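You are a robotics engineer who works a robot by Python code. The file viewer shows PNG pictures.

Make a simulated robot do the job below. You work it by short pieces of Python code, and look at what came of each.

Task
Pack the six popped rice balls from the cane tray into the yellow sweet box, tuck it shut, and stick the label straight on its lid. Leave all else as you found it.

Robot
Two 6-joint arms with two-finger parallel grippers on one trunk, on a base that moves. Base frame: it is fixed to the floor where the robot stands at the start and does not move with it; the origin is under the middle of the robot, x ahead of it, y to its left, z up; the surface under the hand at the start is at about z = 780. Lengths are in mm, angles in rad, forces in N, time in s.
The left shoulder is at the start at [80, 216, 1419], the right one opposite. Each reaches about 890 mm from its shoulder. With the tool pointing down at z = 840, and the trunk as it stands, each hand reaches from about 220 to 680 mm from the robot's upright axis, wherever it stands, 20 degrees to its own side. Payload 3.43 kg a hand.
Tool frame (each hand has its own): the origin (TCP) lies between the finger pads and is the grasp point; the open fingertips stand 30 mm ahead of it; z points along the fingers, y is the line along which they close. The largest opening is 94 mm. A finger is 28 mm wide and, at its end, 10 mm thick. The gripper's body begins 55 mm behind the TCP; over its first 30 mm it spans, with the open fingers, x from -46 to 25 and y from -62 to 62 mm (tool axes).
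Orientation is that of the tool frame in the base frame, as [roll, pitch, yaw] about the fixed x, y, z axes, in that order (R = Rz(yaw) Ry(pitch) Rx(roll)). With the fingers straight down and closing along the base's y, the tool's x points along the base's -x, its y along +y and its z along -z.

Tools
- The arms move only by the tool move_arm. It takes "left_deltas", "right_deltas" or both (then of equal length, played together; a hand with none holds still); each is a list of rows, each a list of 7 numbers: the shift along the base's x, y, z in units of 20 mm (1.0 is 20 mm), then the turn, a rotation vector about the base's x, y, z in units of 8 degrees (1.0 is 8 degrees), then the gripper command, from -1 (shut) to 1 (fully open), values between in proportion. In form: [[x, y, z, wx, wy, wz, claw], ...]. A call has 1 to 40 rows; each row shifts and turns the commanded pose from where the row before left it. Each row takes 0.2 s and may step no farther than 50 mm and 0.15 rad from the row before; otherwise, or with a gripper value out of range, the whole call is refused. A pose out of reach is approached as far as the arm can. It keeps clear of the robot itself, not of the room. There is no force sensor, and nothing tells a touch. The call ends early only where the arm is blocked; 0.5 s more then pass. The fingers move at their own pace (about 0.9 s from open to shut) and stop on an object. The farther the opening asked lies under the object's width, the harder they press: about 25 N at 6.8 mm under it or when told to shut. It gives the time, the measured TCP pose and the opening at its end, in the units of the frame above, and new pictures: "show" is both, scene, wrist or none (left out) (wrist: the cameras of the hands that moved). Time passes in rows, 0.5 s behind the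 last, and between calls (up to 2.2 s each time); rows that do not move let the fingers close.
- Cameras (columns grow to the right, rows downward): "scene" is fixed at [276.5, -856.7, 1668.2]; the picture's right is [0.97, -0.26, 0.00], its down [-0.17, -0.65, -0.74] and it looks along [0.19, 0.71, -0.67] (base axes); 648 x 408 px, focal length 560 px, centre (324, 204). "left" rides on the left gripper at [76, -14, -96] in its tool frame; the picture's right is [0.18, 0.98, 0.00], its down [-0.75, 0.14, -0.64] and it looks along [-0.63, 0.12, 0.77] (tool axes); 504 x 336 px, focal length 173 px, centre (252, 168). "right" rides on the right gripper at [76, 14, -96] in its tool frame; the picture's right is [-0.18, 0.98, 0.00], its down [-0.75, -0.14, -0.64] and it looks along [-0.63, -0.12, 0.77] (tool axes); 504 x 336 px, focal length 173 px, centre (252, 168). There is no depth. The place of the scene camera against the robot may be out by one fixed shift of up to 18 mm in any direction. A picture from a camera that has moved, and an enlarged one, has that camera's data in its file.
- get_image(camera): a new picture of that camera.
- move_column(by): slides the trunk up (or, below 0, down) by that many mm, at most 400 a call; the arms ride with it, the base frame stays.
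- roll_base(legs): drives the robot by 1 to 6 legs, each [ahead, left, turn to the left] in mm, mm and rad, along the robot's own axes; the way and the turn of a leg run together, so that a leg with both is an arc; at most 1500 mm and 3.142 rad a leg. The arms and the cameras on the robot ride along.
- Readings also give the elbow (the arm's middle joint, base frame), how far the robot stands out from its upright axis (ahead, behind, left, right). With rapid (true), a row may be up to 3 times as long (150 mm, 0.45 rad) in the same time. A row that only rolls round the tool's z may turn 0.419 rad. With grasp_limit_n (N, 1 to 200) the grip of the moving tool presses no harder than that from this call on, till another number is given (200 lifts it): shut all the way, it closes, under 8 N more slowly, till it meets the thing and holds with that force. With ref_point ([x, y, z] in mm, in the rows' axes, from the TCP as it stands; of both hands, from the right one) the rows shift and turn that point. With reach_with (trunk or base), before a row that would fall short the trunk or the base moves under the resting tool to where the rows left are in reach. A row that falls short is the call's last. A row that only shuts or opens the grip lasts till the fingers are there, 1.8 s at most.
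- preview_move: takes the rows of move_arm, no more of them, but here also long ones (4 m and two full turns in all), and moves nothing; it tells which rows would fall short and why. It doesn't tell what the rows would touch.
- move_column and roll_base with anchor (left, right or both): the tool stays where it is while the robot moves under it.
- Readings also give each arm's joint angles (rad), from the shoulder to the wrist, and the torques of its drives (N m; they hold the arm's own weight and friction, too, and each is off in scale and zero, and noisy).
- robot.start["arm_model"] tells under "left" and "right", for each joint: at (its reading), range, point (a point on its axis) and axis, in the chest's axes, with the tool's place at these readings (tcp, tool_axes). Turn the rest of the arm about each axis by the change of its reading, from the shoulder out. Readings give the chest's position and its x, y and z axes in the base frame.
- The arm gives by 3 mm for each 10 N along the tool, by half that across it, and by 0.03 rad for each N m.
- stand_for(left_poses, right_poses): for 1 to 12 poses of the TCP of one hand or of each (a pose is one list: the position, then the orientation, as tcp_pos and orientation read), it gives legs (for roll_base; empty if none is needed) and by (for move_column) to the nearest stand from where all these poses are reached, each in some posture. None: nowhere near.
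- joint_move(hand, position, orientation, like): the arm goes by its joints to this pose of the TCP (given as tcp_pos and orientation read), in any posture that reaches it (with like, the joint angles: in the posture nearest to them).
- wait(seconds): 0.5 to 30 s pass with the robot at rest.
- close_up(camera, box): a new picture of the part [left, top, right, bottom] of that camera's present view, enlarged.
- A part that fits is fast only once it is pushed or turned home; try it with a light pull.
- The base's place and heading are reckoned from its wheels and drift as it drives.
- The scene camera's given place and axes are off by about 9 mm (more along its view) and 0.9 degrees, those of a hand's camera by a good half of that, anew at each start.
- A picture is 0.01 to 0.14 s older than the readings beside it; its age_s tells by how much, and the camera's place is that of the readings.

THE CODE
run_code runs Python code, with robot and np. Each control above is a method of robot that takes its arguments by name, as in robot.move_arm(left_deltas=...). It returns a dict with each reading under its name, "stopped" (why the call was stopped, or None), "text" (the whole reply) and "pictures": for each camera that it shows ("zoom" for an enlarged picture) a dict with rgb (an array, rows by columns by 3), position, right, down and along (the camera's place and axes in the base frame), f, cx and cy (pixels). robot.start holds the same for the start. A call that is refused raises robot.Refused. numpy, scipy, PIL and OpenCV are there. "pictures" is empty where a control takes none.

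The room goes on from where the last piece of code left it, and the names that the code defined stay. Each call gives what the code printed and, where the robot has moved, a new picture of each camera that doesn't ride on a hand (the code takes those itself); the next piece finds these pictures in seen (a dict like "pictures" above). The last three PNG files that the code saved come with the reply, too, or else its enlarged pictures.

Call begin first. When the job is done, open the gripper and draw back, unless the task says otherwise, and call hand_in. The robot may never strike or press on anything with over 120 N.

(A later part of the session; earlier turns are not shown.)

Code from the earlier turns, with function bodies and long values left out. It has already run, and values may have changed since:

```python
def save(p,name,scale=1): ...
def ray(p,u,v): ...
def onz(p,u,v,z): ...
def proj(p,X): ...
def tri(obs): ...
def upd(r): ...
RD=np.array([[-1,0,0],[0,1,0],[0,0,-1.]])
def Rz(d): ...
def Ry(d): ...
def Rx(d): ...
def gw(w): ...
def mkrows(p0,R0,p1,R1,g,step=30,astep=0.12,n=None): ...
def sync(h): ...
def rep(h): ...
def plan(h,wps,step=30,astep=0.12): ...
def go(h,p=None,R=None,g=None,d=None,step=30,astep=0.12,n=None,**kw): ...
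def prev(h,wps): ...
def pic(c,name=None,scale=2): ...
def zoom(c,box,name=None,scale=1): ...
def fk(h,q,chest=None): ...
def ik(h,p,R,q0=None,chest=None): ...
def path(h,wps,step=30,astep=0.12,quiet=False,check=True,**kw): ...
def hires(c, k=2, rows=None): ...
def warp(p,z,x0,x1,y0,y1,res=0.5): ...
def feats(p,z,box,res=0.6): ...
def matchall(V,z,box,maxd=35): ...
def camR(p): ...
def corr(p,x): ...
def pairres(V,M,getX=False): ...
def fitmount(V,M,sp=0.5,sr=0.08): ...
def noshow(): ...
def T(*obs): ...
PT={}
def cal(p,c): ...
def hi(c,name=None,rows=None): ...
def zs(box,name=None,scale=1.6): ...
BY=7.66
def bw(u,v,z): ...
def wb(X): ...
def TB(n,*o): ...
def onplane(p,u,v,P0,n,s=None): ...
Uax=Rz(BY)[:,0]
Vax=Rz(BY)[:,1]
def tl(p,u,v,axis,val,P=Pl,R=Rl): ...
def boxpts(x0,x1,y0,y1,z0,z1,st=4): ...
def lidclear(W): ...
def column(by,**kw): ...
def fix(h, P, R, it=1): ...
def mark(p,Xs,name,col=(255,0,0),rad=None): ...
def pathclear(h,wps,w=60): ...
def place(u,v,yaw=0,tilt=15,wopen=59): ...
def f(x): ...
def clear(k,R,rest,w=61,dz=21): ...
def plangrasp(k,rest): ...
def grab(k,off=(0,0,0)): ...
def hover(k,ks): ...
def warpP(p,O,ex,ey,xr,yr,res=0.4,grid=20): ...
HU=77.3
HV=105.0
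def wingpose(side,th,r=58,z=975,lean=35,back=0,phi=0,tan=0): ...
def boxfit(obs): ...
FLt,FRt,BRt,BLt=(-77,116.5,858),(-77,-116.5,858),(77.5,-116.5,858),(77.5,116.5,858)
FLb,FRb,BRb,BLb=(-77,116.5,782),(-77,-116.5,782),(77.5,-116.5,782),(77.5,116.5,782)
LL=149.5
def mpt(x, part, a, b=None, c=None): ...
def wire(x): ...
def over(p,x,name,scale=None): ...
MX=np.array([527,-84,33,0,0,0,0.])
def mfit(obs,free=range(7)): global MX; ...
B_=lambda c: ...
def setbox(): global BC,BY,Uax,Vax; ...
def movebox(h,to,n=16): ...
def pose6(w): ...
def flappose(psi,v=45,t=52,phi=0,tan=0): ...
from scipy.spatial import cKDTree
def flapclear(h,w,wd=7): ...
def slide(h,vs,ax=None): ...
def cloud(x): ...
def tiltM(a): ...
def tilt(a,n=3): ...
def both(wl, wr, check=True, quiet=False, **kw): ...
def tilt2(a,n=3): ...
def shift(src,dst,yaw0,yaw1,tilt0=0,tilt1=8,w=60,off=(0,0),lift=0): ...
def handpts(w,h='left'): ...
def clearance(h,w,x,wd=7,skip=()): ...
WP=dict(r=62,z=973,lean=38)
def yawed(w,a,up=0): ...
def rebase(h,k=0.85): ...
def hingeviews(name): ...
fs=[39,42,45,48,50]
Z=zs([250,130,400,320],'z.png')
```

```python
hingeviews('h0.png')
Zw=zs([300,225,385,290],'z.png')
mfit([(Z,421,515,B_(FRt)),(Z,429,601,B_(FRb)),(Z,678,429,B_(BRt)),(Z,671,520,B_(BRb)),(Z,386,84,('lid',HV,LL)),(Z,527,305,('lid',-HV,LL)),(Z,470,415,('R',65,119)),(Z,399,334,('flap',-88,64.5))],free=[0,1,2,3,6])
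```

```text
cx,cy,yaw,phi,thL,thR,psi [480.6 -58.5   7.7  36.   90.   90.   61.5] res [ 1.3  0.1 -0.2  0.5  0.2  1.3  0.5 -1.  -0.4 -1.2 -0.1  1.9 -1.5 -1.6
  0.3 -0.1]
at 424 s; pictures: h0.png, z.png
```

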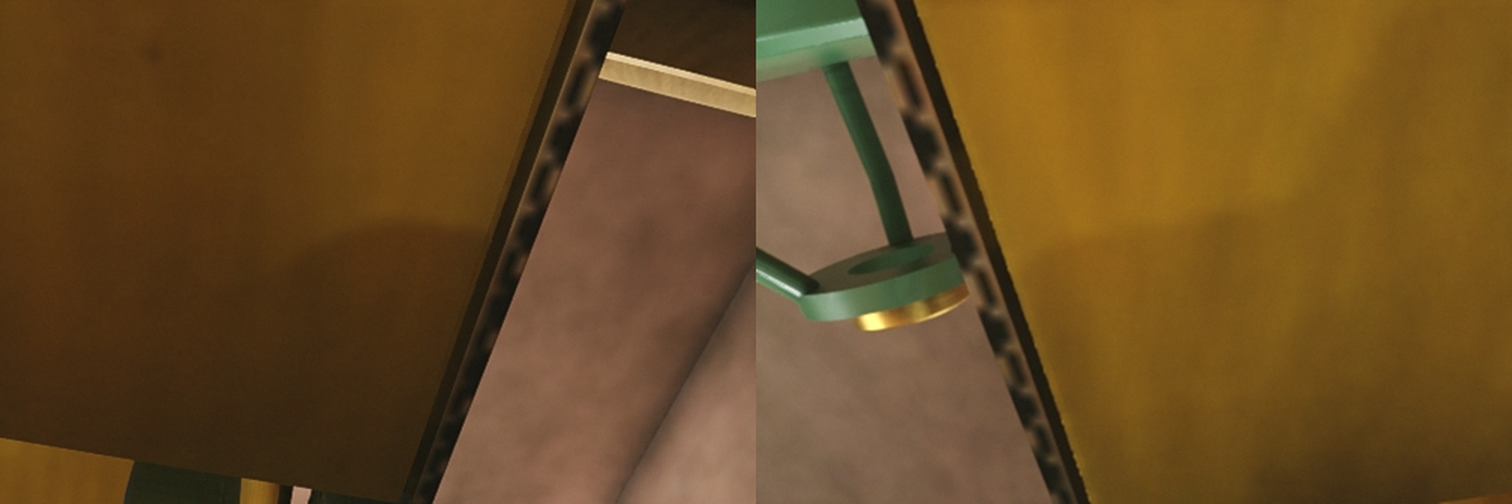

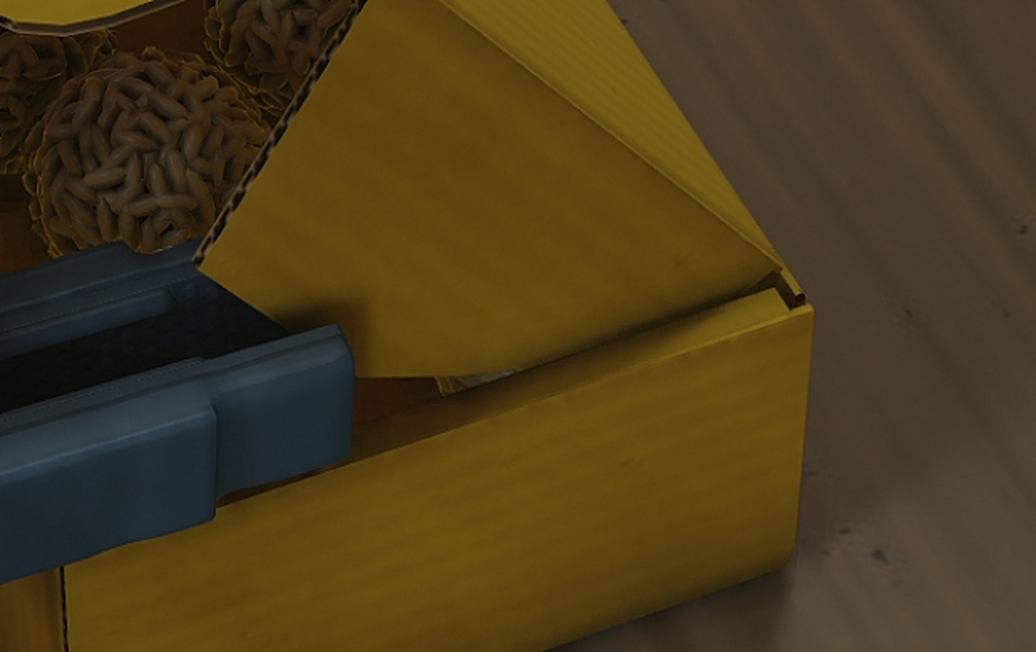

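```python
both([dict(g=gw(26),n=3),dict(step=12,**wingpose('left',91,phi=50,back=62,**WP))],[dict(g=gw(26)),wingpose('right',91,phi=50,back=62,**WP)])
Z=zs([250,130,400,320],'z.png')
both([dict(d=Vax*70+[0,0,10]),dict(p=bw(-40,215,950),R=Rz(BY-40)@Ry(-45)@RD)],[dict(d=-Vax*70+[0,0,10]),dict(p=bw(-40,-215,950),R=Rz(BY+40)@Ry(-45)@RD)])
pl=hi('left','l.png'); pr=hi('right','r.png')
```

```text
left p [351.5  24.8 886.2] err [-1.5  1.4 -0. ] rerr [-0.   0.1  0.1] w 26.2 q [-0.88, -0.29, 0.0, 1.27, -1.86, -1.11, 2.24] t [-0.72, 2.35, 1.83, 5.45, -1.05, -0.66, 0.03] clk 426.9
right p [ 382.6 -181.3  885.7] err [ 1.3 -0.2 -0.5] rerr [-0.3 -0.   0.1] w 26.3 q [-0.6, -0.3, 0.0, 1.27, -2.37, -0.72, 2.54] t [0.04, 2.8, -0.21, 4.85, -0.48, -1.09, 0.16] clk 426.9
NOT MOVED left hand would fall short: row 6, 7, 8, 9, 10, 11, 12 (row 6: joint 4 at its end (1 is at the shoulder); short by 4.0 mm and 0.035 rad; another posture of the arm reaches the last pose; with reach_with the robot looks for a place from which the rows are in reach)
right hand would fall short: row 3, 4, 5, 6, 7, 8, 9, 10, 11, 12 (row 3: joint 4 at its end (1 is at the shoulder); short by 13.0 mm and 0.0 rad; another posture of the arm reaches the last pose; with reach_with the robot looks for a place from which the rows are in reach)
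Traceback (most recent call last):
  File "code86", line 4, in <module>
    both([dict(d=Vax*70+[0,0,10]),dict(p=bw(-40,215,950),R=Rz(BY-40)@Ry(-45)@RD)],[dict(d=-Vax*70+[0,0,10]),dict(p=bw(-40,-215,950),R=Rz(BY+40)@Ry(-45)@RD)])
    ~~~~^^^^^^^^^^^^^^^^^^^^^^^^^^^^^^^^^^^^^^^^^^^^^^^^^^^^^^^^^^^^^^^^^^^^^^^^^^^^^^^^^^^^^^^^^^^^^^^^^^^^^^^^^^^^^^^^^^^^^^^^^^^^^^^^^^^^^^^^^^^^^^^^^^^^^
  File "code70", line 16, in both
    if 'fall short' in t: print('NOT MOVED',t); raise RuntimeError('unreachable')
                                                ^^^^^^^^^^^^^^^^^^^^^^^^^^^^^^^^^
RuntimeError: unreachable
at 427 s; pictures: scene, z.png
```

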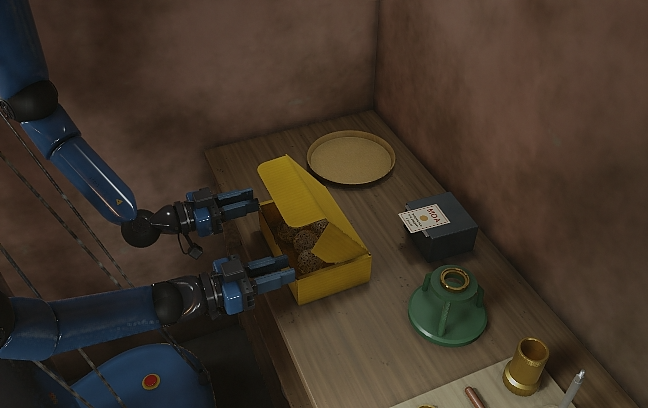

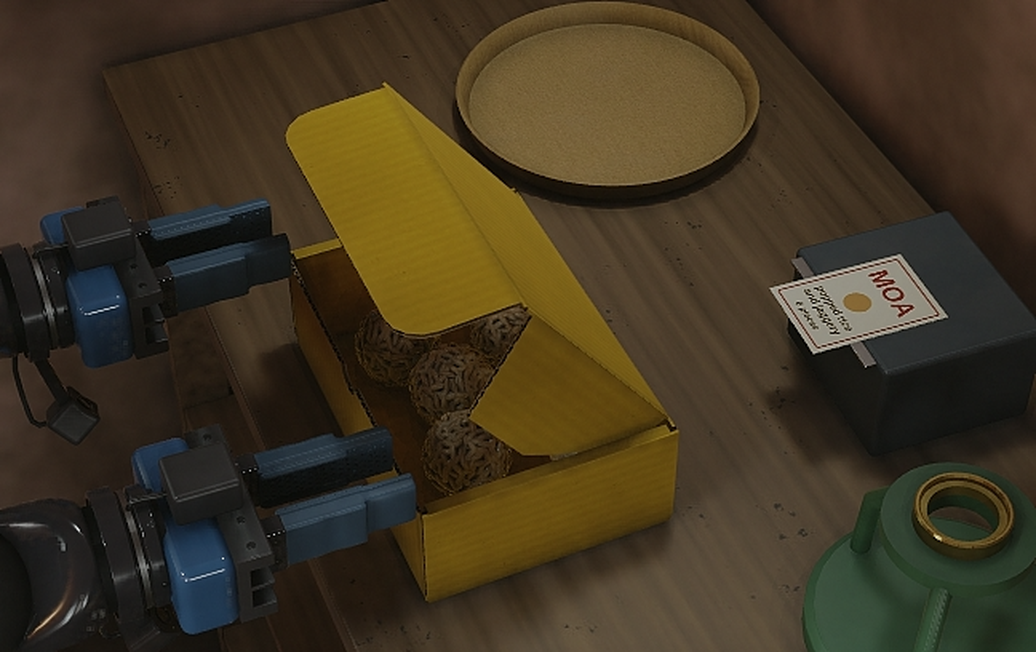

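```python
setbox(); MX[:3]=[479.5,-63.3,7.9]; setbox()
both([dict(p=bw(-118,112,915),R=Rz(BY)@Ry(-45)@RD),dict(p=bw(-90,200,950),R=Rz(BY-25)@Ry(-40)@RD),dict(p=bw(-10,215,950),R=Rz(BY-60)@Ry(-30)@RD,g=1)],
     [dict(p=bw(-118,-112,915),R=Rz(BY)@Ry(-45)@RD),dict(p=bw(-90,-200,950),R=Rz(BY+25)@Ry(-40)@RD),dict(p=bw(-30,-215,950),R=Rz(BY+60)@Ry(-30)@RD,g=1)])
pl=hi('left','l.png'); pr=hi('right','r.png')
```

```text
left p [440.  148.4 951. ] err [-0.   0.1  1. ] rerr [-0.  -0.  -0.2] w 93.5 q [0.29, -0.0, 0.0, 1.79, 0.48, -1.58, -1.15] t [-0.76, 8.88, 1.85, 6.85, 0.53, 0.25, 0.02] clk 430.9
right p [ 478.  -279.5  950.4] err [-1.3  0.9  0.4] rerr [-0.  -0.1  0.1] w 94.0 q [0.18, 0.14, 0.0, 1.61, 0.51, -1.62, -1.3] t [0.07, 12.19, -0.08, 5.45, 0.71, 0.15, 0.16] clk 430.9
at 431 s; pictures: scene, l.png, r.png
```

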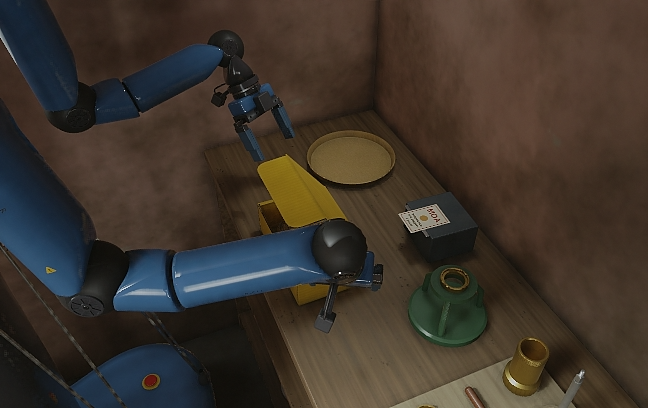

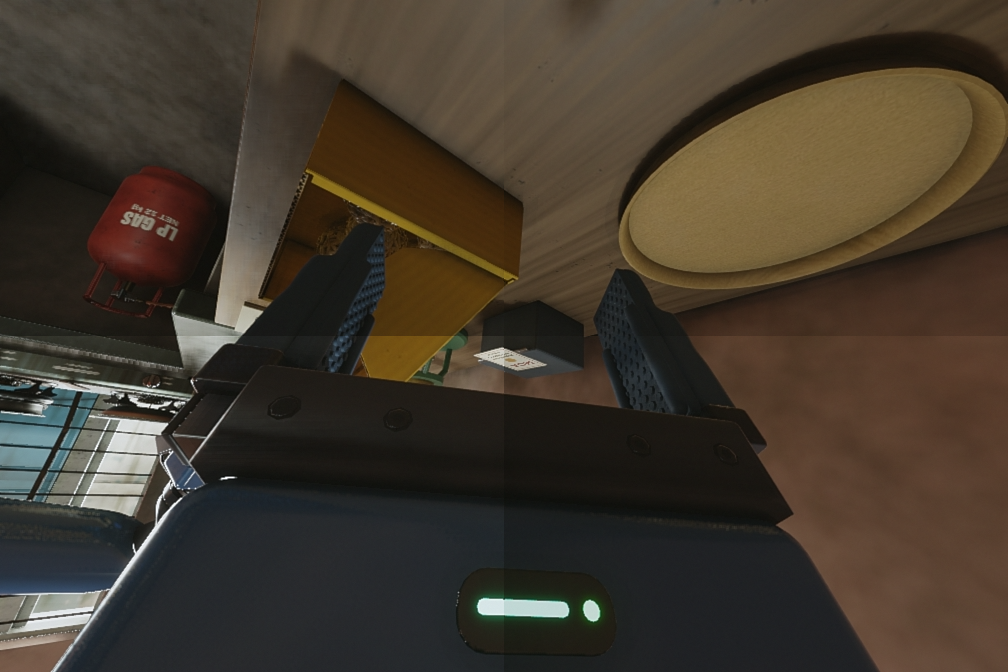

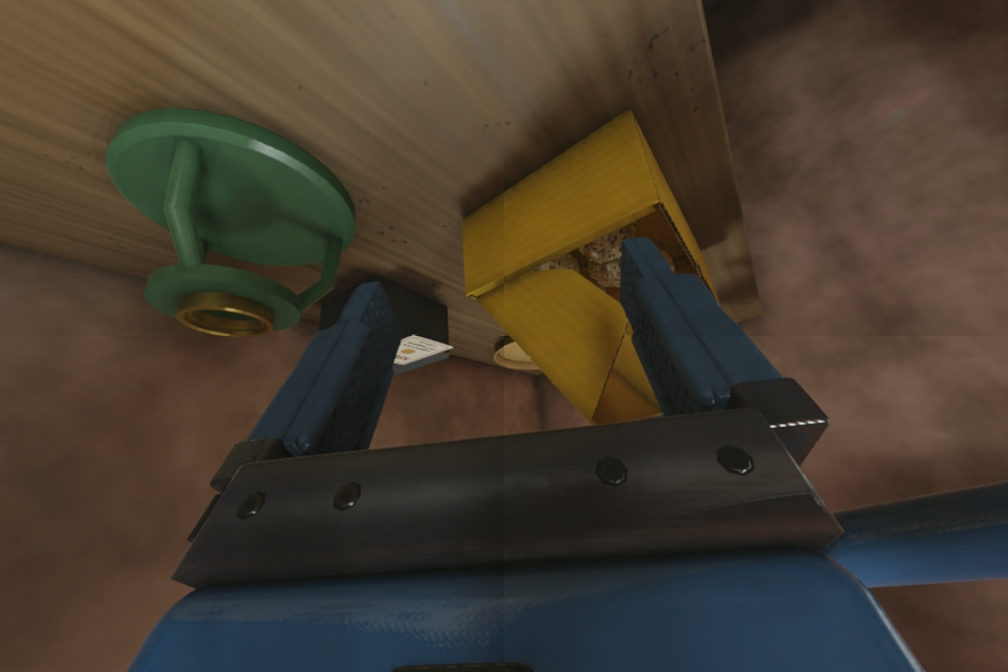

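```python
mfit([(pl,343,79,B_((-78,116.5,781))),(pl,523,203,B_((78.5,116.5,781))),(pl,305,170,B_((-78,116.5,858))),(pl,518,279,B_((78.5,116.5,858))),(pr,630,110,B_((-78,-116.5,781))),(pr,463,218,B_((78.5,-116.5,781))),(pr,659,201,B_((-78,-116.5,858))),(pr,466,295,B_((78.5,-116.5,858))),(pr,591,421,('lid',-HV,LL)),(pr,628,316,('R',65,119))],free=[0,1,2,3])
setbox()
def KK(phi): return np.array([HU-LL*np.sin(np.radians(phi)),857+LL*np.cos(np.radians(phi))])
def tipof(phi,psi): return KK(phi)+67.5*np.array([-np.sin(np.radians(phi+psi)),np.cos(np.radians(phi+psi))])
CV=55
def cup(phi,psi,tilt,d2=40,h=2.5,gap=0.5,back=0,v=None):
    f=np.radians(phi); s=np.radians(phi+psi); t=np.radians(tilt); K=KK(phi)
    P2=K+d2*np.array([-np.sin(s),np.cos(s)])+h*np.array([np.cos(s),np.sin(s)])
    ax=np.array([np.sin(t),-np.cos(t)]); cy=np.array([np.cos(t),np.sin(t)]); n1=np.array([np.cos(f),np.sin(f)])
    w=((K-P2)@n1+h+gap)/(cy@n1); P1=P2+w*cy; c=(P1+P2)/2-(30+back)*ax
    return dict(p=bw(c[0],CV if v is None else v,c[1]),R=Rz(BY)@Ry(-tilt)@Rz(90)@RD,g=gw(w),w=w,d1=(P1-K)@np.array([np.sin(f),-np.cos(f)]))
def brace(du=0,back=0,w=40):
    R=Rz(BY-90)@Ry(-45)@RD
    return dict(p=bw(78.5+14+w/2+du,40,822)-R[:,2]*(30+back),R=R,g=gw(w))
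CHt=[0,-88,1455]
for t in np.linspace(0,1,6):
    phi=36+24*t; psi=61+48*t; w=cup(phi,psi,-2+30*t); q,e=ik('right',w['p'],w['R'],q0=[-0.6,0.3,0,1.5,0,-1.8,-0.8],chest=CHt)
    print(round(phi),round(psi),tipof(phi,psi),round(w['w'],1),round(w['d1'],1),wb(w['p']),np.round(q,2).tolist(),round(e,1))
w=brace(); q,e=ik('left',w['p'],w['R'],chest=CHt); print(np.round(q,2).tolist(),e,wb(w['p']))
F,Bd=handpts(40); CL,nl=cloud(MX); H=np.vstack([F,Bd])@w['R'].T+w['p']
print('brace: lid',cKDTree(CL[:nl]).query(H)[0].min(),'lowest',H[:,2].min(),'label',cKDTree(H).query([PT['labFL'],PT['labFR']])[0])
print(onz(seen['scene'],207,400,250),onz(seen['scene'],207,400,350))
```

```text
cx,cy,yaw,phi,thL,thR,psi [479.9 -61.7   8.   36.5  90.   90.   61.5] res [-1.8 -0.1  0.4  1.5  0.5  1.8 -0.7  1.2 -0.6 -0.8 -2.   3.5 -0.6  1.4
 -0.5  1.9  4.6  5.8  2.2 -1. ]
36 61 [-77.6 969.7] 46.7 7.2 [ -26.2   55.  1004.7] [-0.67, 0.37, 0.0, 1.57, 0.02, -1.97, -1.04] 0.0
41 71 [-83.2 945.5] 49.8 14.2 [-35.8  55.  989.6] [-0.7, 0.29, 0.0, 1.64, -0.04, -1.87, -1.02] 0.0
46 80 [-84.3 922.1] 51.6 20.8 [-43.2  55.  974.3] [-0.74, 0.21, 0.0, 1.69, -0.1, -1.75, -1.0] 0.0
50 90 [-81.1 900.4] 52.1 26.8 [-48.6  55.  959.2] [-0.77, 0.14, 0.0, 1.72, -0.16, -1.63, -0.97] 0.0
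55 99 [-74.4 881.3] 51.2 32.1 [-52.4  55.  944.7] [-0.81, 0.08, 0.0, 1.72, -0.24, -1.5, -0.92] 0.0
60 109 [-65.1 865.5] 49.1 36.7 [-54.7  55.  931. ] [-0.85, 0.03, 0.0, 1.71, -0.32, -1.37, -0.86] 0.0
[0.06, 0.53, 0.0, 0.59, 0.86, -1.2, -1.85] 3.088483387368768e-13 [112.5  61.2 843.2]
brace: lid 1.5029438749347157 lowest 812.1005050633883 label [ 77.8 126.2]
[168.3 -33.8 250. ] [175.9 -91.8 350. ]
at 431 s; pictures: none, as the robot has not moved
```

```python
CV=65
r=robot.roll_base(legs=[[42,0,0]],anchor='both'); upd(r); sync('left'); sync('right'); print(r['robot x, y, heading'],r['chest position'],r['stopped'])
column(-15,anchor='both')
path('left',[dict(p=bw(90,200,950),R=Rz(BY-85)@Ry(-45)@RD,g=gw(40)),brace(du=10,back=100)])
pl=hi('left'); over(pl,MX,'l.png')
Rc=cup(36.5,61,0)['R']
wp=[dict(p=bw(-60,-190,1020),R=Rz(BY+85)@Ry(-10)@RD,g=gw(48)),dict(p=bw(-35,-40,1025),R=Rz(BY)@Ry(-6)@Rz(90)@RD)]
prev('right',wp); path('right',wp[:1])
pr=hi('right'); over(pr,MX,'r.png')
```

```text
[-1.0, -87.7, -0.0] [3.7, -88.4, 1460.5] None
chest [1.6, -88.0, 1446.9] None [441.7 150.1 950. ] [ 480.1 -280.6  951. ]
left p [582.2  85.1 912.7] err [-0.6 -1.  -1.2] rerr [-0.2  0.2  0.5] w 39.8 q [0.21, 0.41, 0.0, 1.05, 0.78, -1.54, -1.69] t [-0.78, 15.1, 1.76, 6.74, 0.71, -0.02, 0.03] clk 435.3
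8 right hand would fall short: row 4 (row 4: joint 5 at its end (1 is at the shoulder); short by 20.0 mm and 0.14 rad; another posture of the arm reaches the last pose; with reach_with the robot looks for a place from which the rows are in reach)
NOT MOVED: right hand would fall short: row 4, 5 (row 4: joint 5 at its end (1 is at the shoulder); short by 4.0 mm and 0.017 rad; the last pose is in reach with the trunk moved by 50.0 mm; with reach_with the robot looks for a place from which the rows are in reach)
Traceback (most recent call last):
  File "code89", line 9, in <module>
    prev('right',wp); path('right',wp[:1])
                      ~~~~^^^^^^^^^^^^^^^^
  File "code8", line 9, in path
    print('NOT MOVED:',t); raise RuntimeError('unreachable')
                           ^^^^^^^^^^^^^^^^^^^^^^^^^^^^^^^^^
RuntimeError: unreachable
at 435 s; pictures: scene, l.png
```

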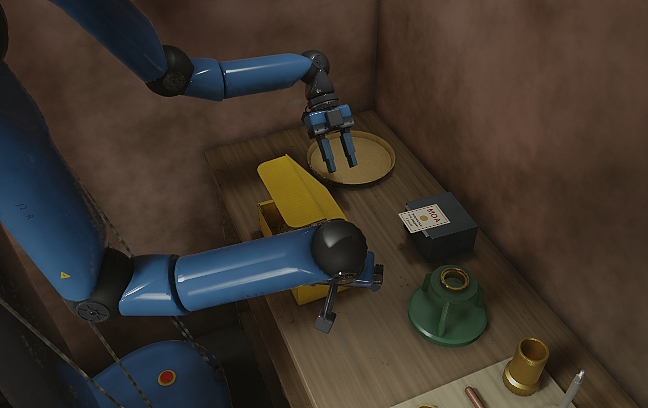

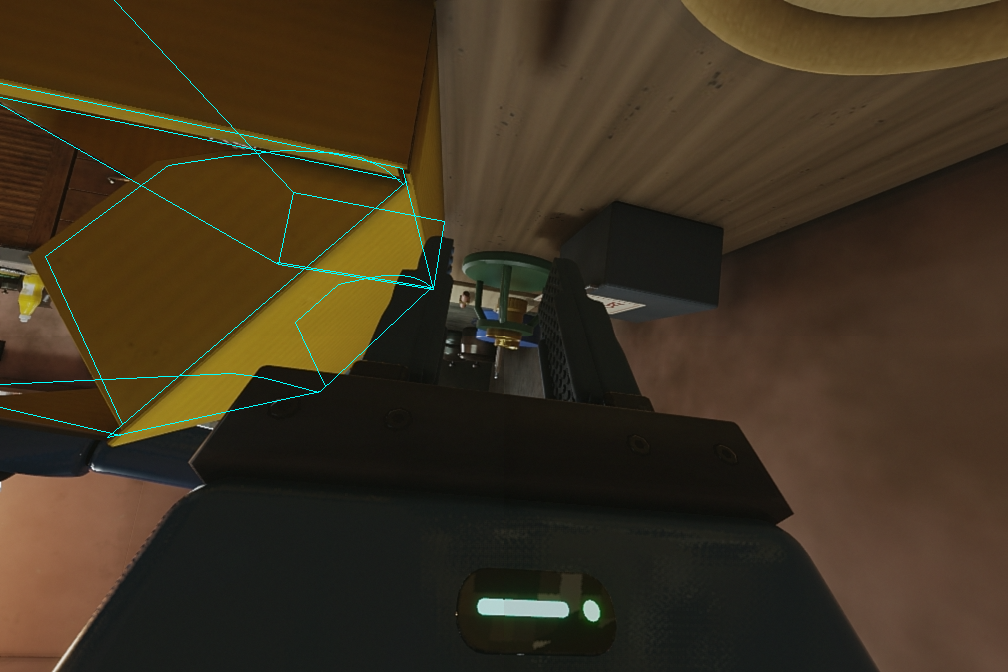

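```python
Rh=Rz(BY)@Ry(-14)@Rz(90)@RD
wp=[dict(p=bw(-55,-200,1020),R=Rh,g=gw(48)),dict(p=bw(-45,20,1025),R=Rh)]
path('right',wp[:1]); pr0=hi('right'); over(pr0,MX,'r0.png')
path('right',wp[1:]); pr=hi('right'); over(pr,MX,'r.png')
```

```text
right p [ 453.1 -266.7 1021.5] err [-0.3  0.7  1.5] rerr [-0.1 -0.5  0.1] w 48.2 q [-0.09, -0.01, 0.0, 2.14, 0.01, -1.87, -1.61] t [-0.01, 9.04, -0.1, 5.0, 0.01, 0.27, 0.2] clk 437.1
right p [ 431.8  -45.  1025.1] err [-0.8  3.1  0.1] rerr [-0.  -0.2 -0.1] w 48.2 q [-0.7, 0.17, 0.0, 1.93, -0.14, -1.88, -1.07] t [0.19, 11.8, -0.1, 5.59, -0.07, 0.38, 0.11] clk 439.3
at 439 s; pictures: scene, r0.png, r.png
```

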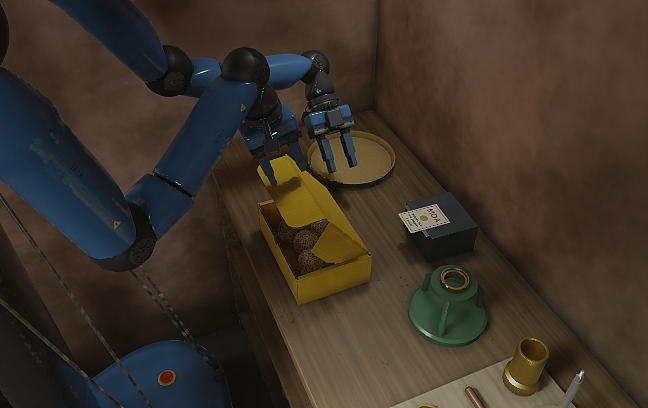

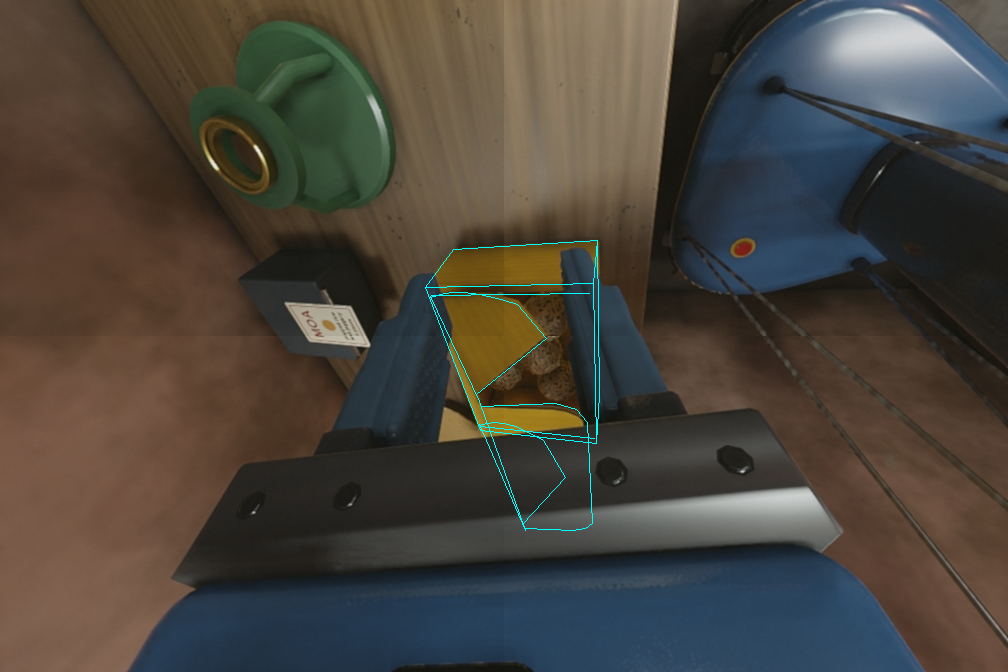

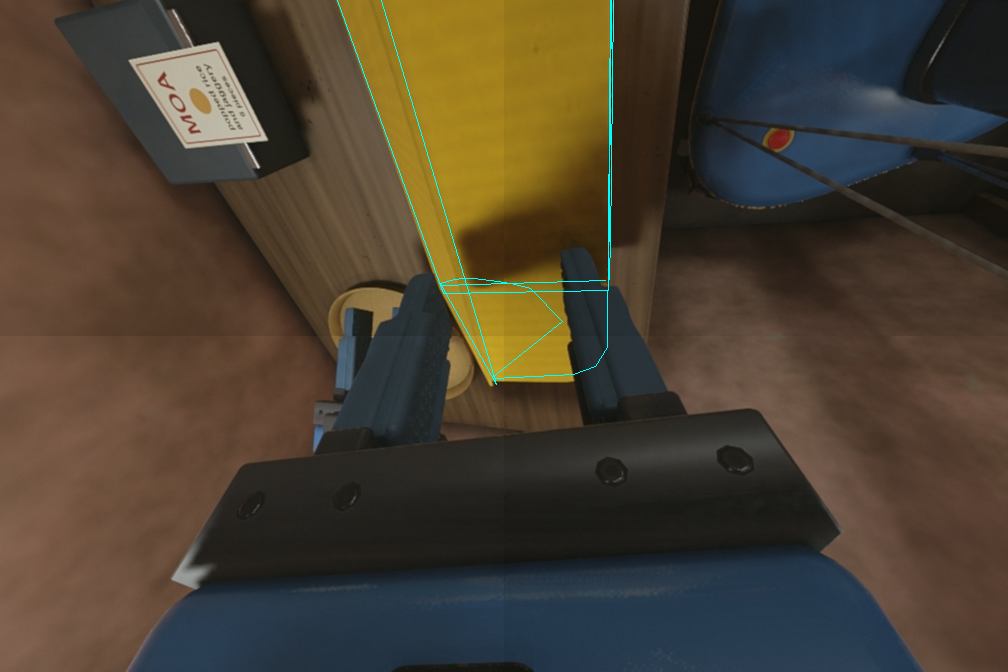

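```python
rebase('left'); rebase('right',0.7)
path('left',[brace(du=8,back=40),brace(du=8)],step=15); rebase('left')
path('left',[brace(du=0.5)],step=4)
path('right',[cup(36.5,61.5,2,back=12),dict(n=2)]); rebase('right')
path('right',[cup(36.5,61.5,2)],step=5)
Z=zs([240,130,400,320]); over(Z,MX,'z.png'); pl=hi('left'); over(pl,MX,'l.png')
```

```text
left p [592.4  16.8 844. ] err [1.7 1.  0.8] rerr [-0.2  0.2 -0. ] w 39.8 q [0.06, 0.54, 0.0, 0.61, 0.85, -1.23, -1.83] t [-1.08, 16.08, 1.83, 6.08, 0.57, -0.3, 0.03] clk 441.1
left p [582.6  14.1 843.1] err [-0.7 -0.6 -0.1] rerr [-0.1  0.3 -0.2] w 39.4 q [0.06, 0.48, 0.0, 0.7, 0.84, -1.25, -1.8] t [-0.67, 14.78, 1.78, 5.55, 0.64, -0.24, -0.09] clk 442.1
right p [ 441.5   -1.2 1017.7] err [1.  0.4 0.9] rerr [ 0.2 -0.2  0. ] w 44.3 q [-0.7, 0.35, 0.0, 1.67, -0.02, -1.99, -1.01] t [-0.36, 15.8, -0.15, 5.4, -0.07, 0.13, 0.17] clk 443.4
right p [ 441.3   -1.6 1005.6] err [ 0.4 -0.1  0.8] rerr [ 0.2 -0.2  0. ] w 44.4 q [-0.7, 0.34, 0.0, 1.65, -0.02, -1.96, -1.01] t [0.09, 14.46, -0.16, 5.2, -0.05, 0.11, 0.15] clk 444.2
at 444 s; pictures: scene, z.png, l.png
```

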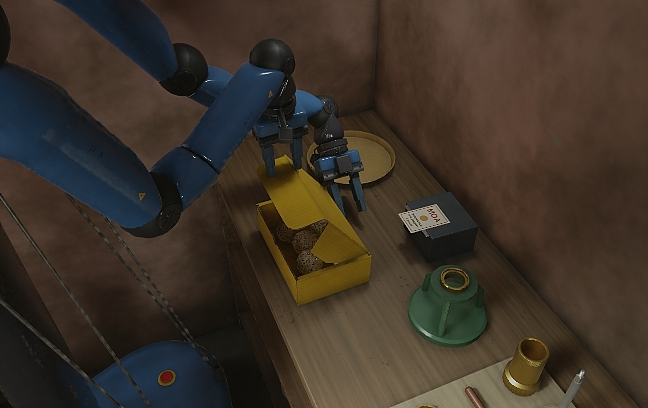

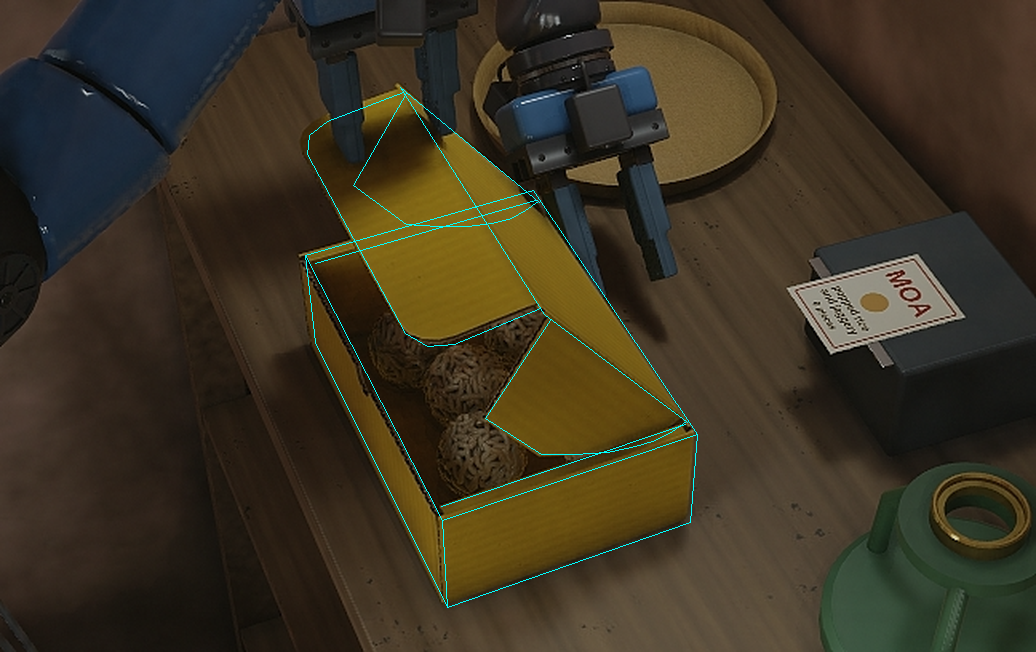

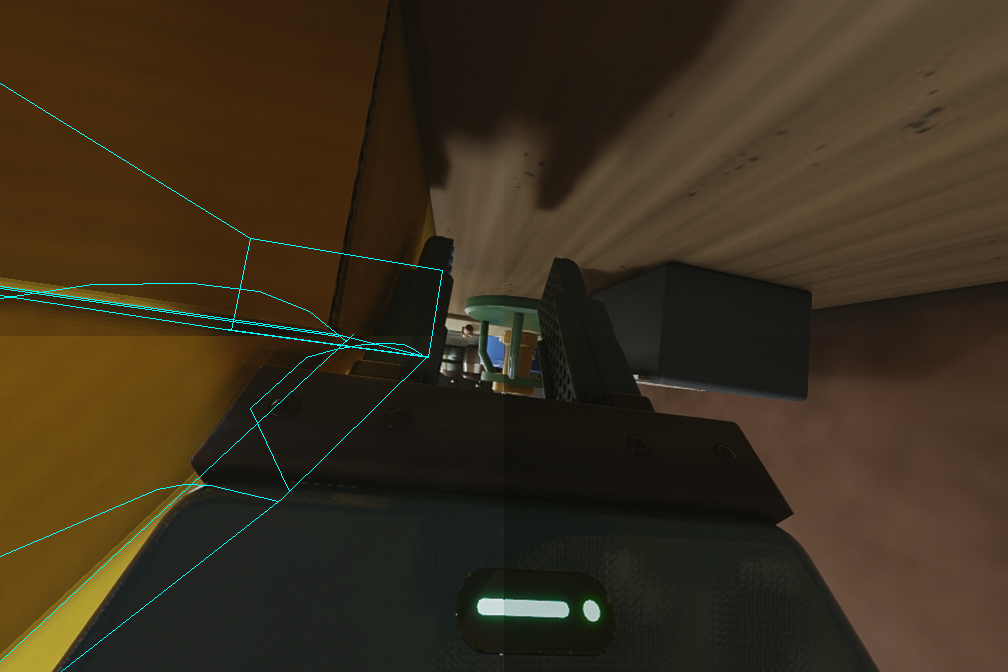

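```python
pr=hi('right'); over(pr,MX,'r.png'); old=MX.copy()
mfit([(Z,438,512,B_((-78,-116.5,858))),(Z,445,600,B_((-78,-116.5,781))),(Z,695,429,B_((78.5,-116.5,858))),(Z,688,520,B_((78.5,-116.5,781))),(Z,299,256,B_((-78,116.5,858))),(Z,398,85,('lid',HV,LL+1)),(Z,542,305,('lid',-HV,LL+1))],free=[0,1,2,3])
sc=MX.copy(); MX=old.copy()
print(wb(onplane(pl,332,320,bw(0,116.5,0),Vax)),wb(onplane(pl,388,5,bw(0,116.5,0),Vax)))
print('label in right cam',[onz(pr,*uv,855.5) for uv in [(0,0)]], [proj(pr,PT[k]) for k in ('labFR','labFL','labBR','labBL')])
```

```text
cx,cy,yaw,phi,thL,thR,psi [478.9 -57.9   8.4  36.   90.   90.   61.5] res [ 0.3  2.2 -0.7  2.1  0.1 -0.2  0.4 -1.9  0.8 -2.  -0.8 -2.  -0.1  1. ]
[ 76.4 116.5 855.5] [ 75.9 116.5 790.5]
label in right cam [array([ 700.6, -107.8,  855.5])] [array([ 27.2, -47.9]), array([121.,  97.]), array([-121.6,  -14.8]), array([ -9.1, 116.6])]
at 444 s; pictures: r.png
```

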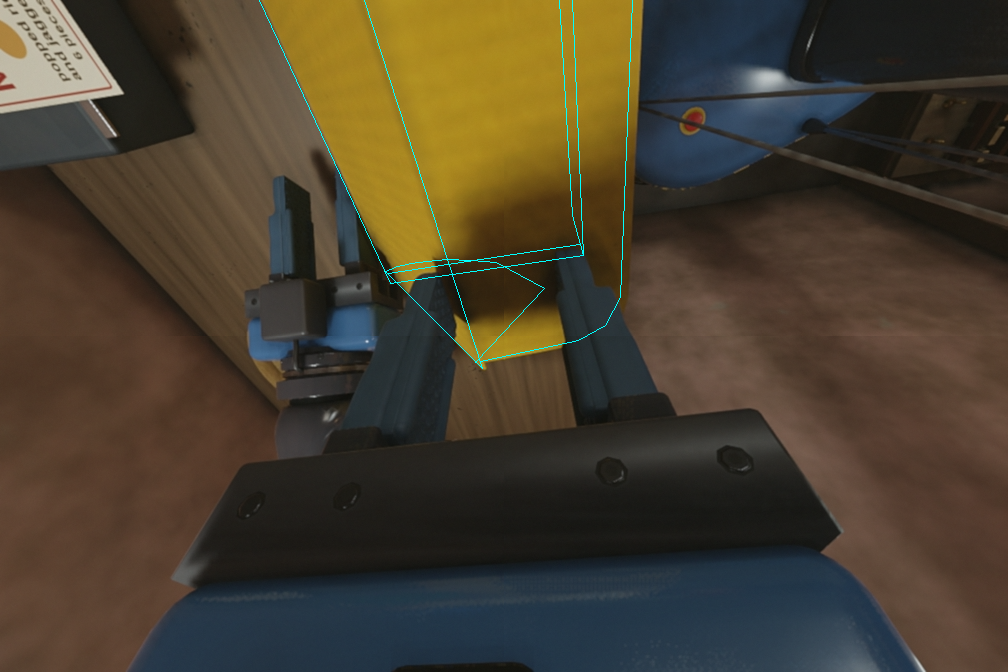

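```python
MX[:2]-=Uax[:2]*1.3; MX[2]+=0.6; setbox()
from scipy.optimize import brentq
def cupw(phi,psi,w=50,**k):
    t=brentq(lambda t:cup(phi,psi,t,**k)['w']-w,-10,50); c=cup(phi,psi,t,**k); c['tilt']=t; c['g']=gw(w); return c
def psifor(phi,u): return brentq(lambda s:tipof(phi,s)[0]-u,90,130)
A_=[(36.5+22.5*t,61.5+47.5*t) for t in np.linspace(0,1,17)]
for a in A_[::4]+[(f,psifor(f,-65.5)) for f in (60,63,66,68)]:
    c=cupw(*a); print(np.round(a,1),tipof(*a),round(c['tilt'],1),round(c['d1'],1),wb(c['p']))
path('right',[cupw(*A_[0],back=4),dict(n=3),cupw(*A_[0])],quiet=True)
path('right',[cupw(*a) for a in A_[1:9]],step=6)
MX[3],MX[6]=A_[8]; Z=zs([240,130,400,320]); over(Z,MX,'z.png'); pr=hi('right'); over(pr,MX,'r.png')
```

```text
[36.5 61.5] [-78.5 967.8] -5.8 12.4 [ -23.7   65.  1001.4]
[42.1 73.4] [-83.9 938.8] 6.4 15.3 [-38.7  65.  985.5]
[47.8 85.2] [-82.7 911.5] 16.3 20.3 [-48.7  65.  967.9]
[53.4 97.1] [-75.9 887.4] 22.7 28.0 [-53.1  65.  949.9]
[ 59. 109.] [-64.9 868. ] 25.4 38.3 [-51.9  65.  933.2]
[ 60.  108.6] [-65.5 865.6] 26.5 38.0 [-53.5  65.  931. ]
[ 63.  108.8] [-65.5 858.1] 29.4 38.2 [-57.  65. 924.]
[ 66.  108.7] [-65.5 850.6] 32.5 38.1 [-60.5  65.  916.9]
[ 68.  108.4] [-65.5 845.6] 34.6 37.8 [-62.7  65.  912.1]
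right p [418.5  -5.7 966.8] err [-2.2 -0.8 -1.1] rerr [ 0.5 -1.4  0.1] w 50.2 q [-0.8, 0.14, 0.0, 1.78, -0.18, -1.66, -0.96] t [0.35, 12.37, -0.09, 5.23, -0.18, 0.67, 0.21] clk 447.8
at 448 s; pictures: scene, z.png, r.png
```

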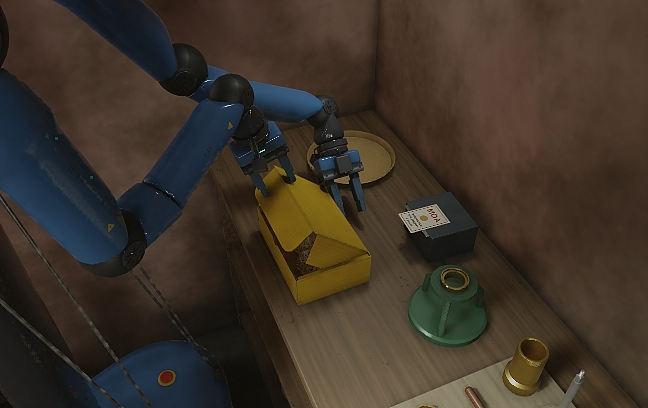

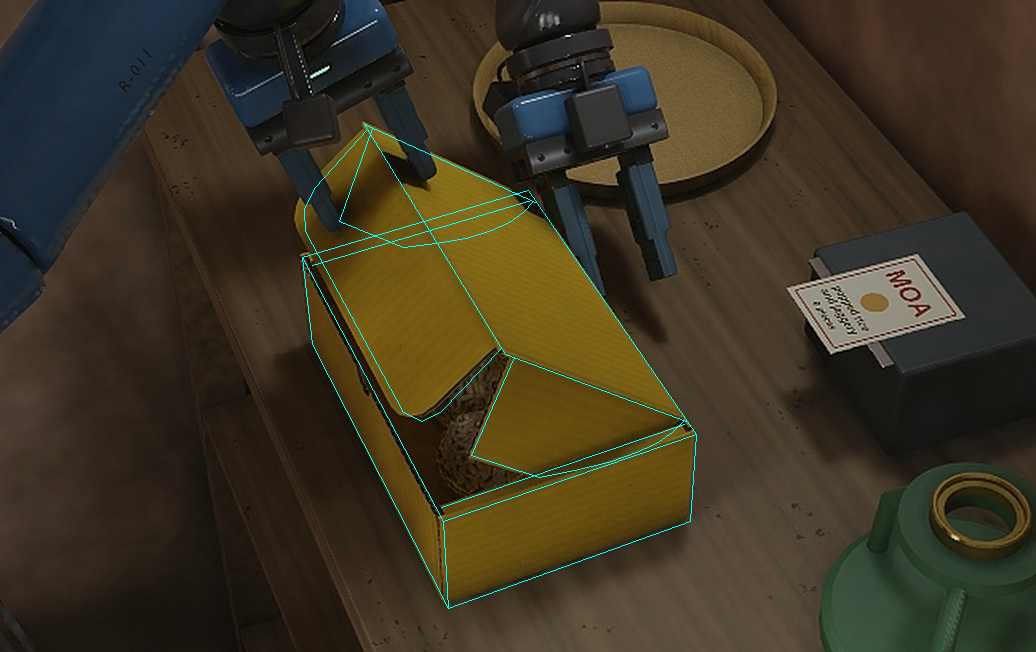

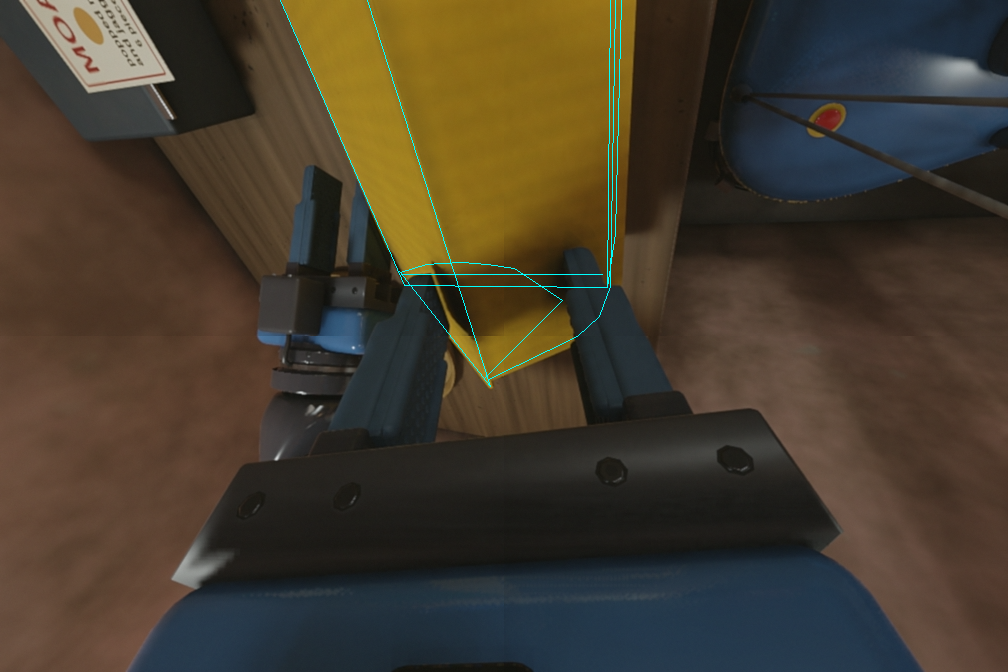

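```python
path('right',[cupw(*a,h=1.5,gap=2) for a in A_[9:16]],step=6)
MX[3],MX[6]=A_[15]; Z=zs([240,165,380,310]); over(Z,MX,'z.png'); save(Z,'z0.png',1.6); pr=hi('right'); over(pr,MX,'r.png'); rep('left')
```

```text
right p [414.8  -6.6 936.3] err [-2.7 -1.2 -0.7] rerr [ 0.4 -1.2 -0.1] w 50.8 q [-0.86, 0.04, 0.0, 1.75, -0.3, -1.44, -0.87] t [0.71, 11.39, -0.01, 5.45, -1.15, 0.75, 0.08] clk 449.6
left p [582.6  14.4 843.4] err [-0.7 -0.3  0.2] rerr [-0.1  0.2  0.1] w 39.2 q [0.06, 0.49, 0.0, 0.7, 0.84, -1.25, -1.8] t [-1.87, 14.65, 1.7, 4.8, 0.48, -0.69, -0.07] clk 449.6
at 450 s; pictures: scene, z.png, z0.png, r.png
```

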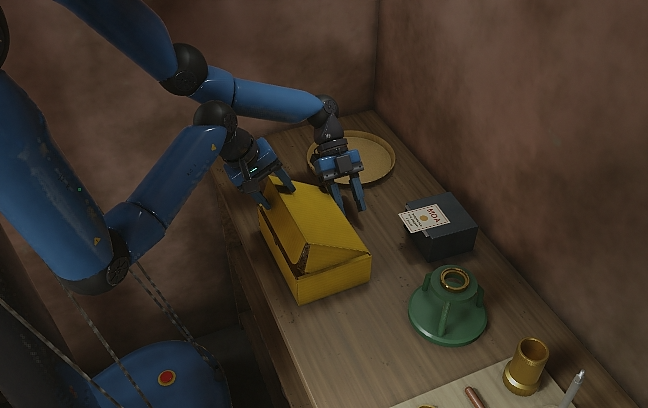

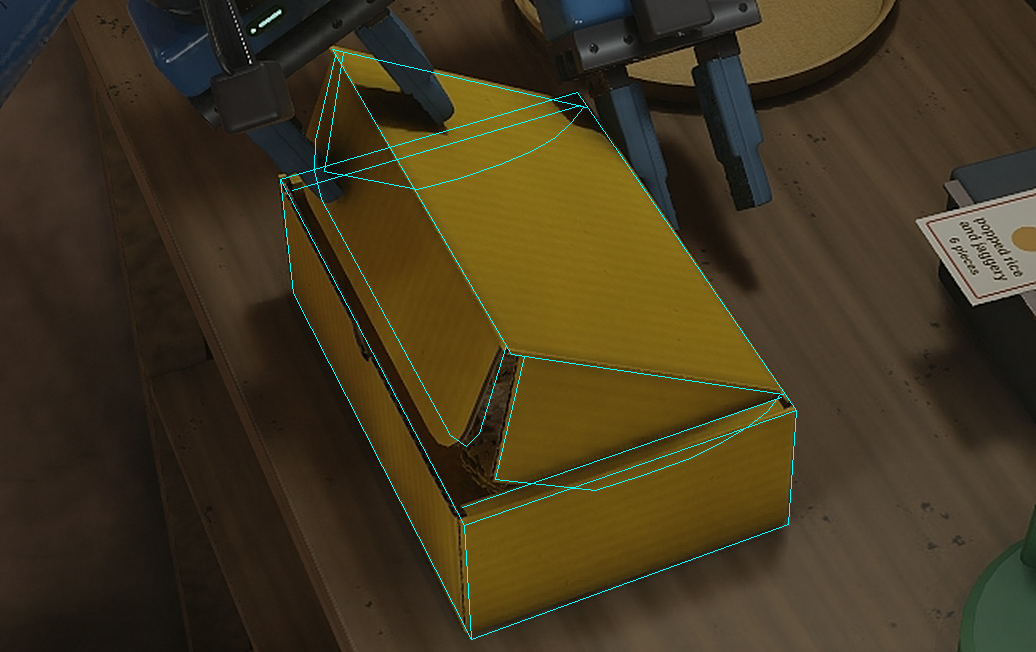

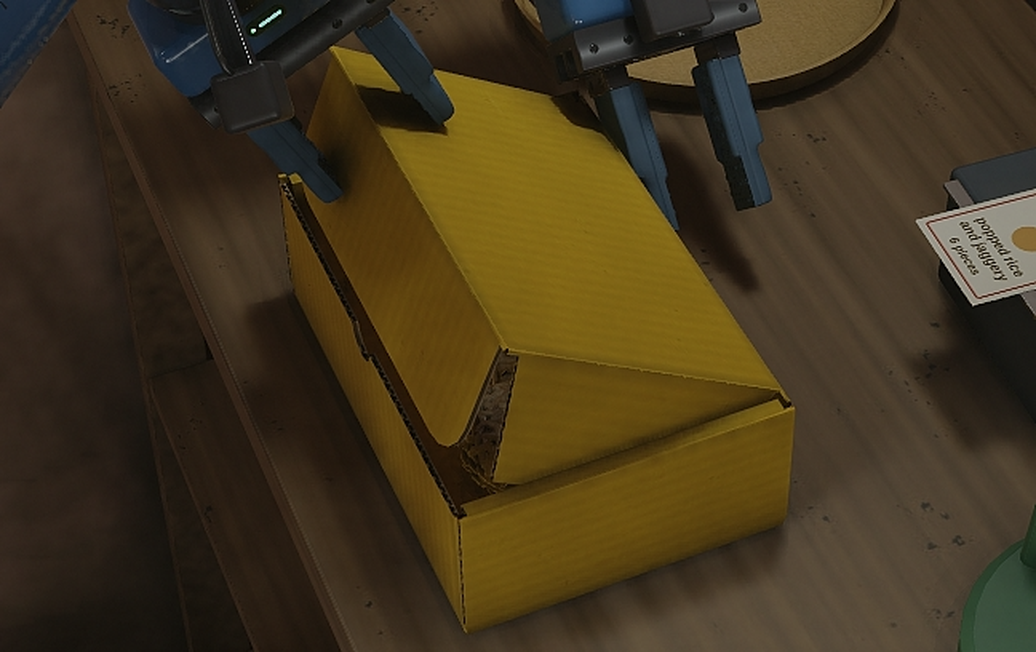

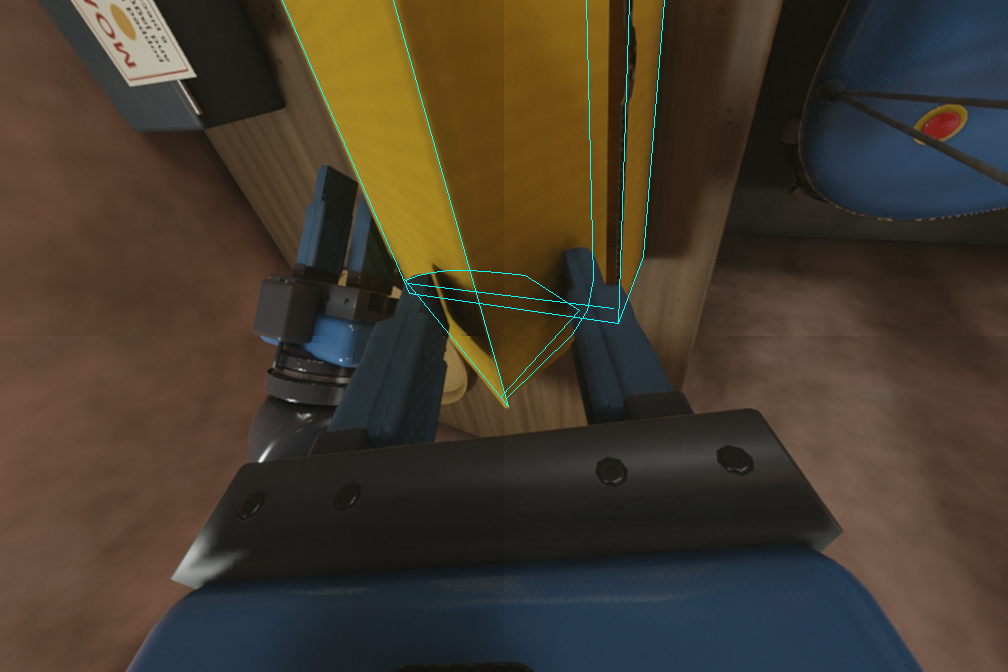

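```python
print(wb(onz(pr,608,150,873)),wb(onz(pr,622,150,858)))
path('right',[cupw(58.5,108.5,h=-0.5,gap=3.5)],step=4)
pr=hi('right',rows=1); save(pr,'r0.png')
path('right',[cupw(f,psifor(f,-65.5),h=-0.5,gap=3.5) for f in (60,61.5,63,64.5)],step=4)
MX[3],MX[6]=64.5,108.5; Z=zs([240,165,380,310]); save(Z,'z0.png',1.6); pr=hi('right'); over(pr,MX,'r.png'); rep('left')
```

```text
[-74.7  23.9 873. ] [-76.4  28.1 858. ]
right p [419.9  -5.1 931.5] err [-2.1 -0.4 -1.9] rerr [ 0.1 -1.5  0. ] w 50.4 q [-0.84, 0.07, 0.0, 1.72, -0.27, -1.46, -0.89] t [0.05, 12.63, -0.12, 5.76, -0.6, 1.08, 0.13] clk 451.5
right p [413.6  -6.8 918.8] err [-1.4 -1.  -1.1] rerr [ 0.4 -1.4 -0.2] w 50.9 q [-0.88, 0.01, 0.0, 1.71, -0.36, -1.33, -0.82] t [0.16, 9.29, -0.06, 4.99, -0.56, 0.73, 0.2] clk 452.7
left p [582.7  14.4 843.3] err [-0.6 -0.3  0.1] rerr [-0.1  0.3 -0. ] w 39.2 q [0.06, 0.49, 0.0, 0.7, 0.84, -1.25, -1.8] t [-1.94, 14.19, 1.87, 4.88, 0.52, -0.61, -0.04] clk 452.7
at 453 s; pictures: scene, r0.png, z0.png, r.png
```

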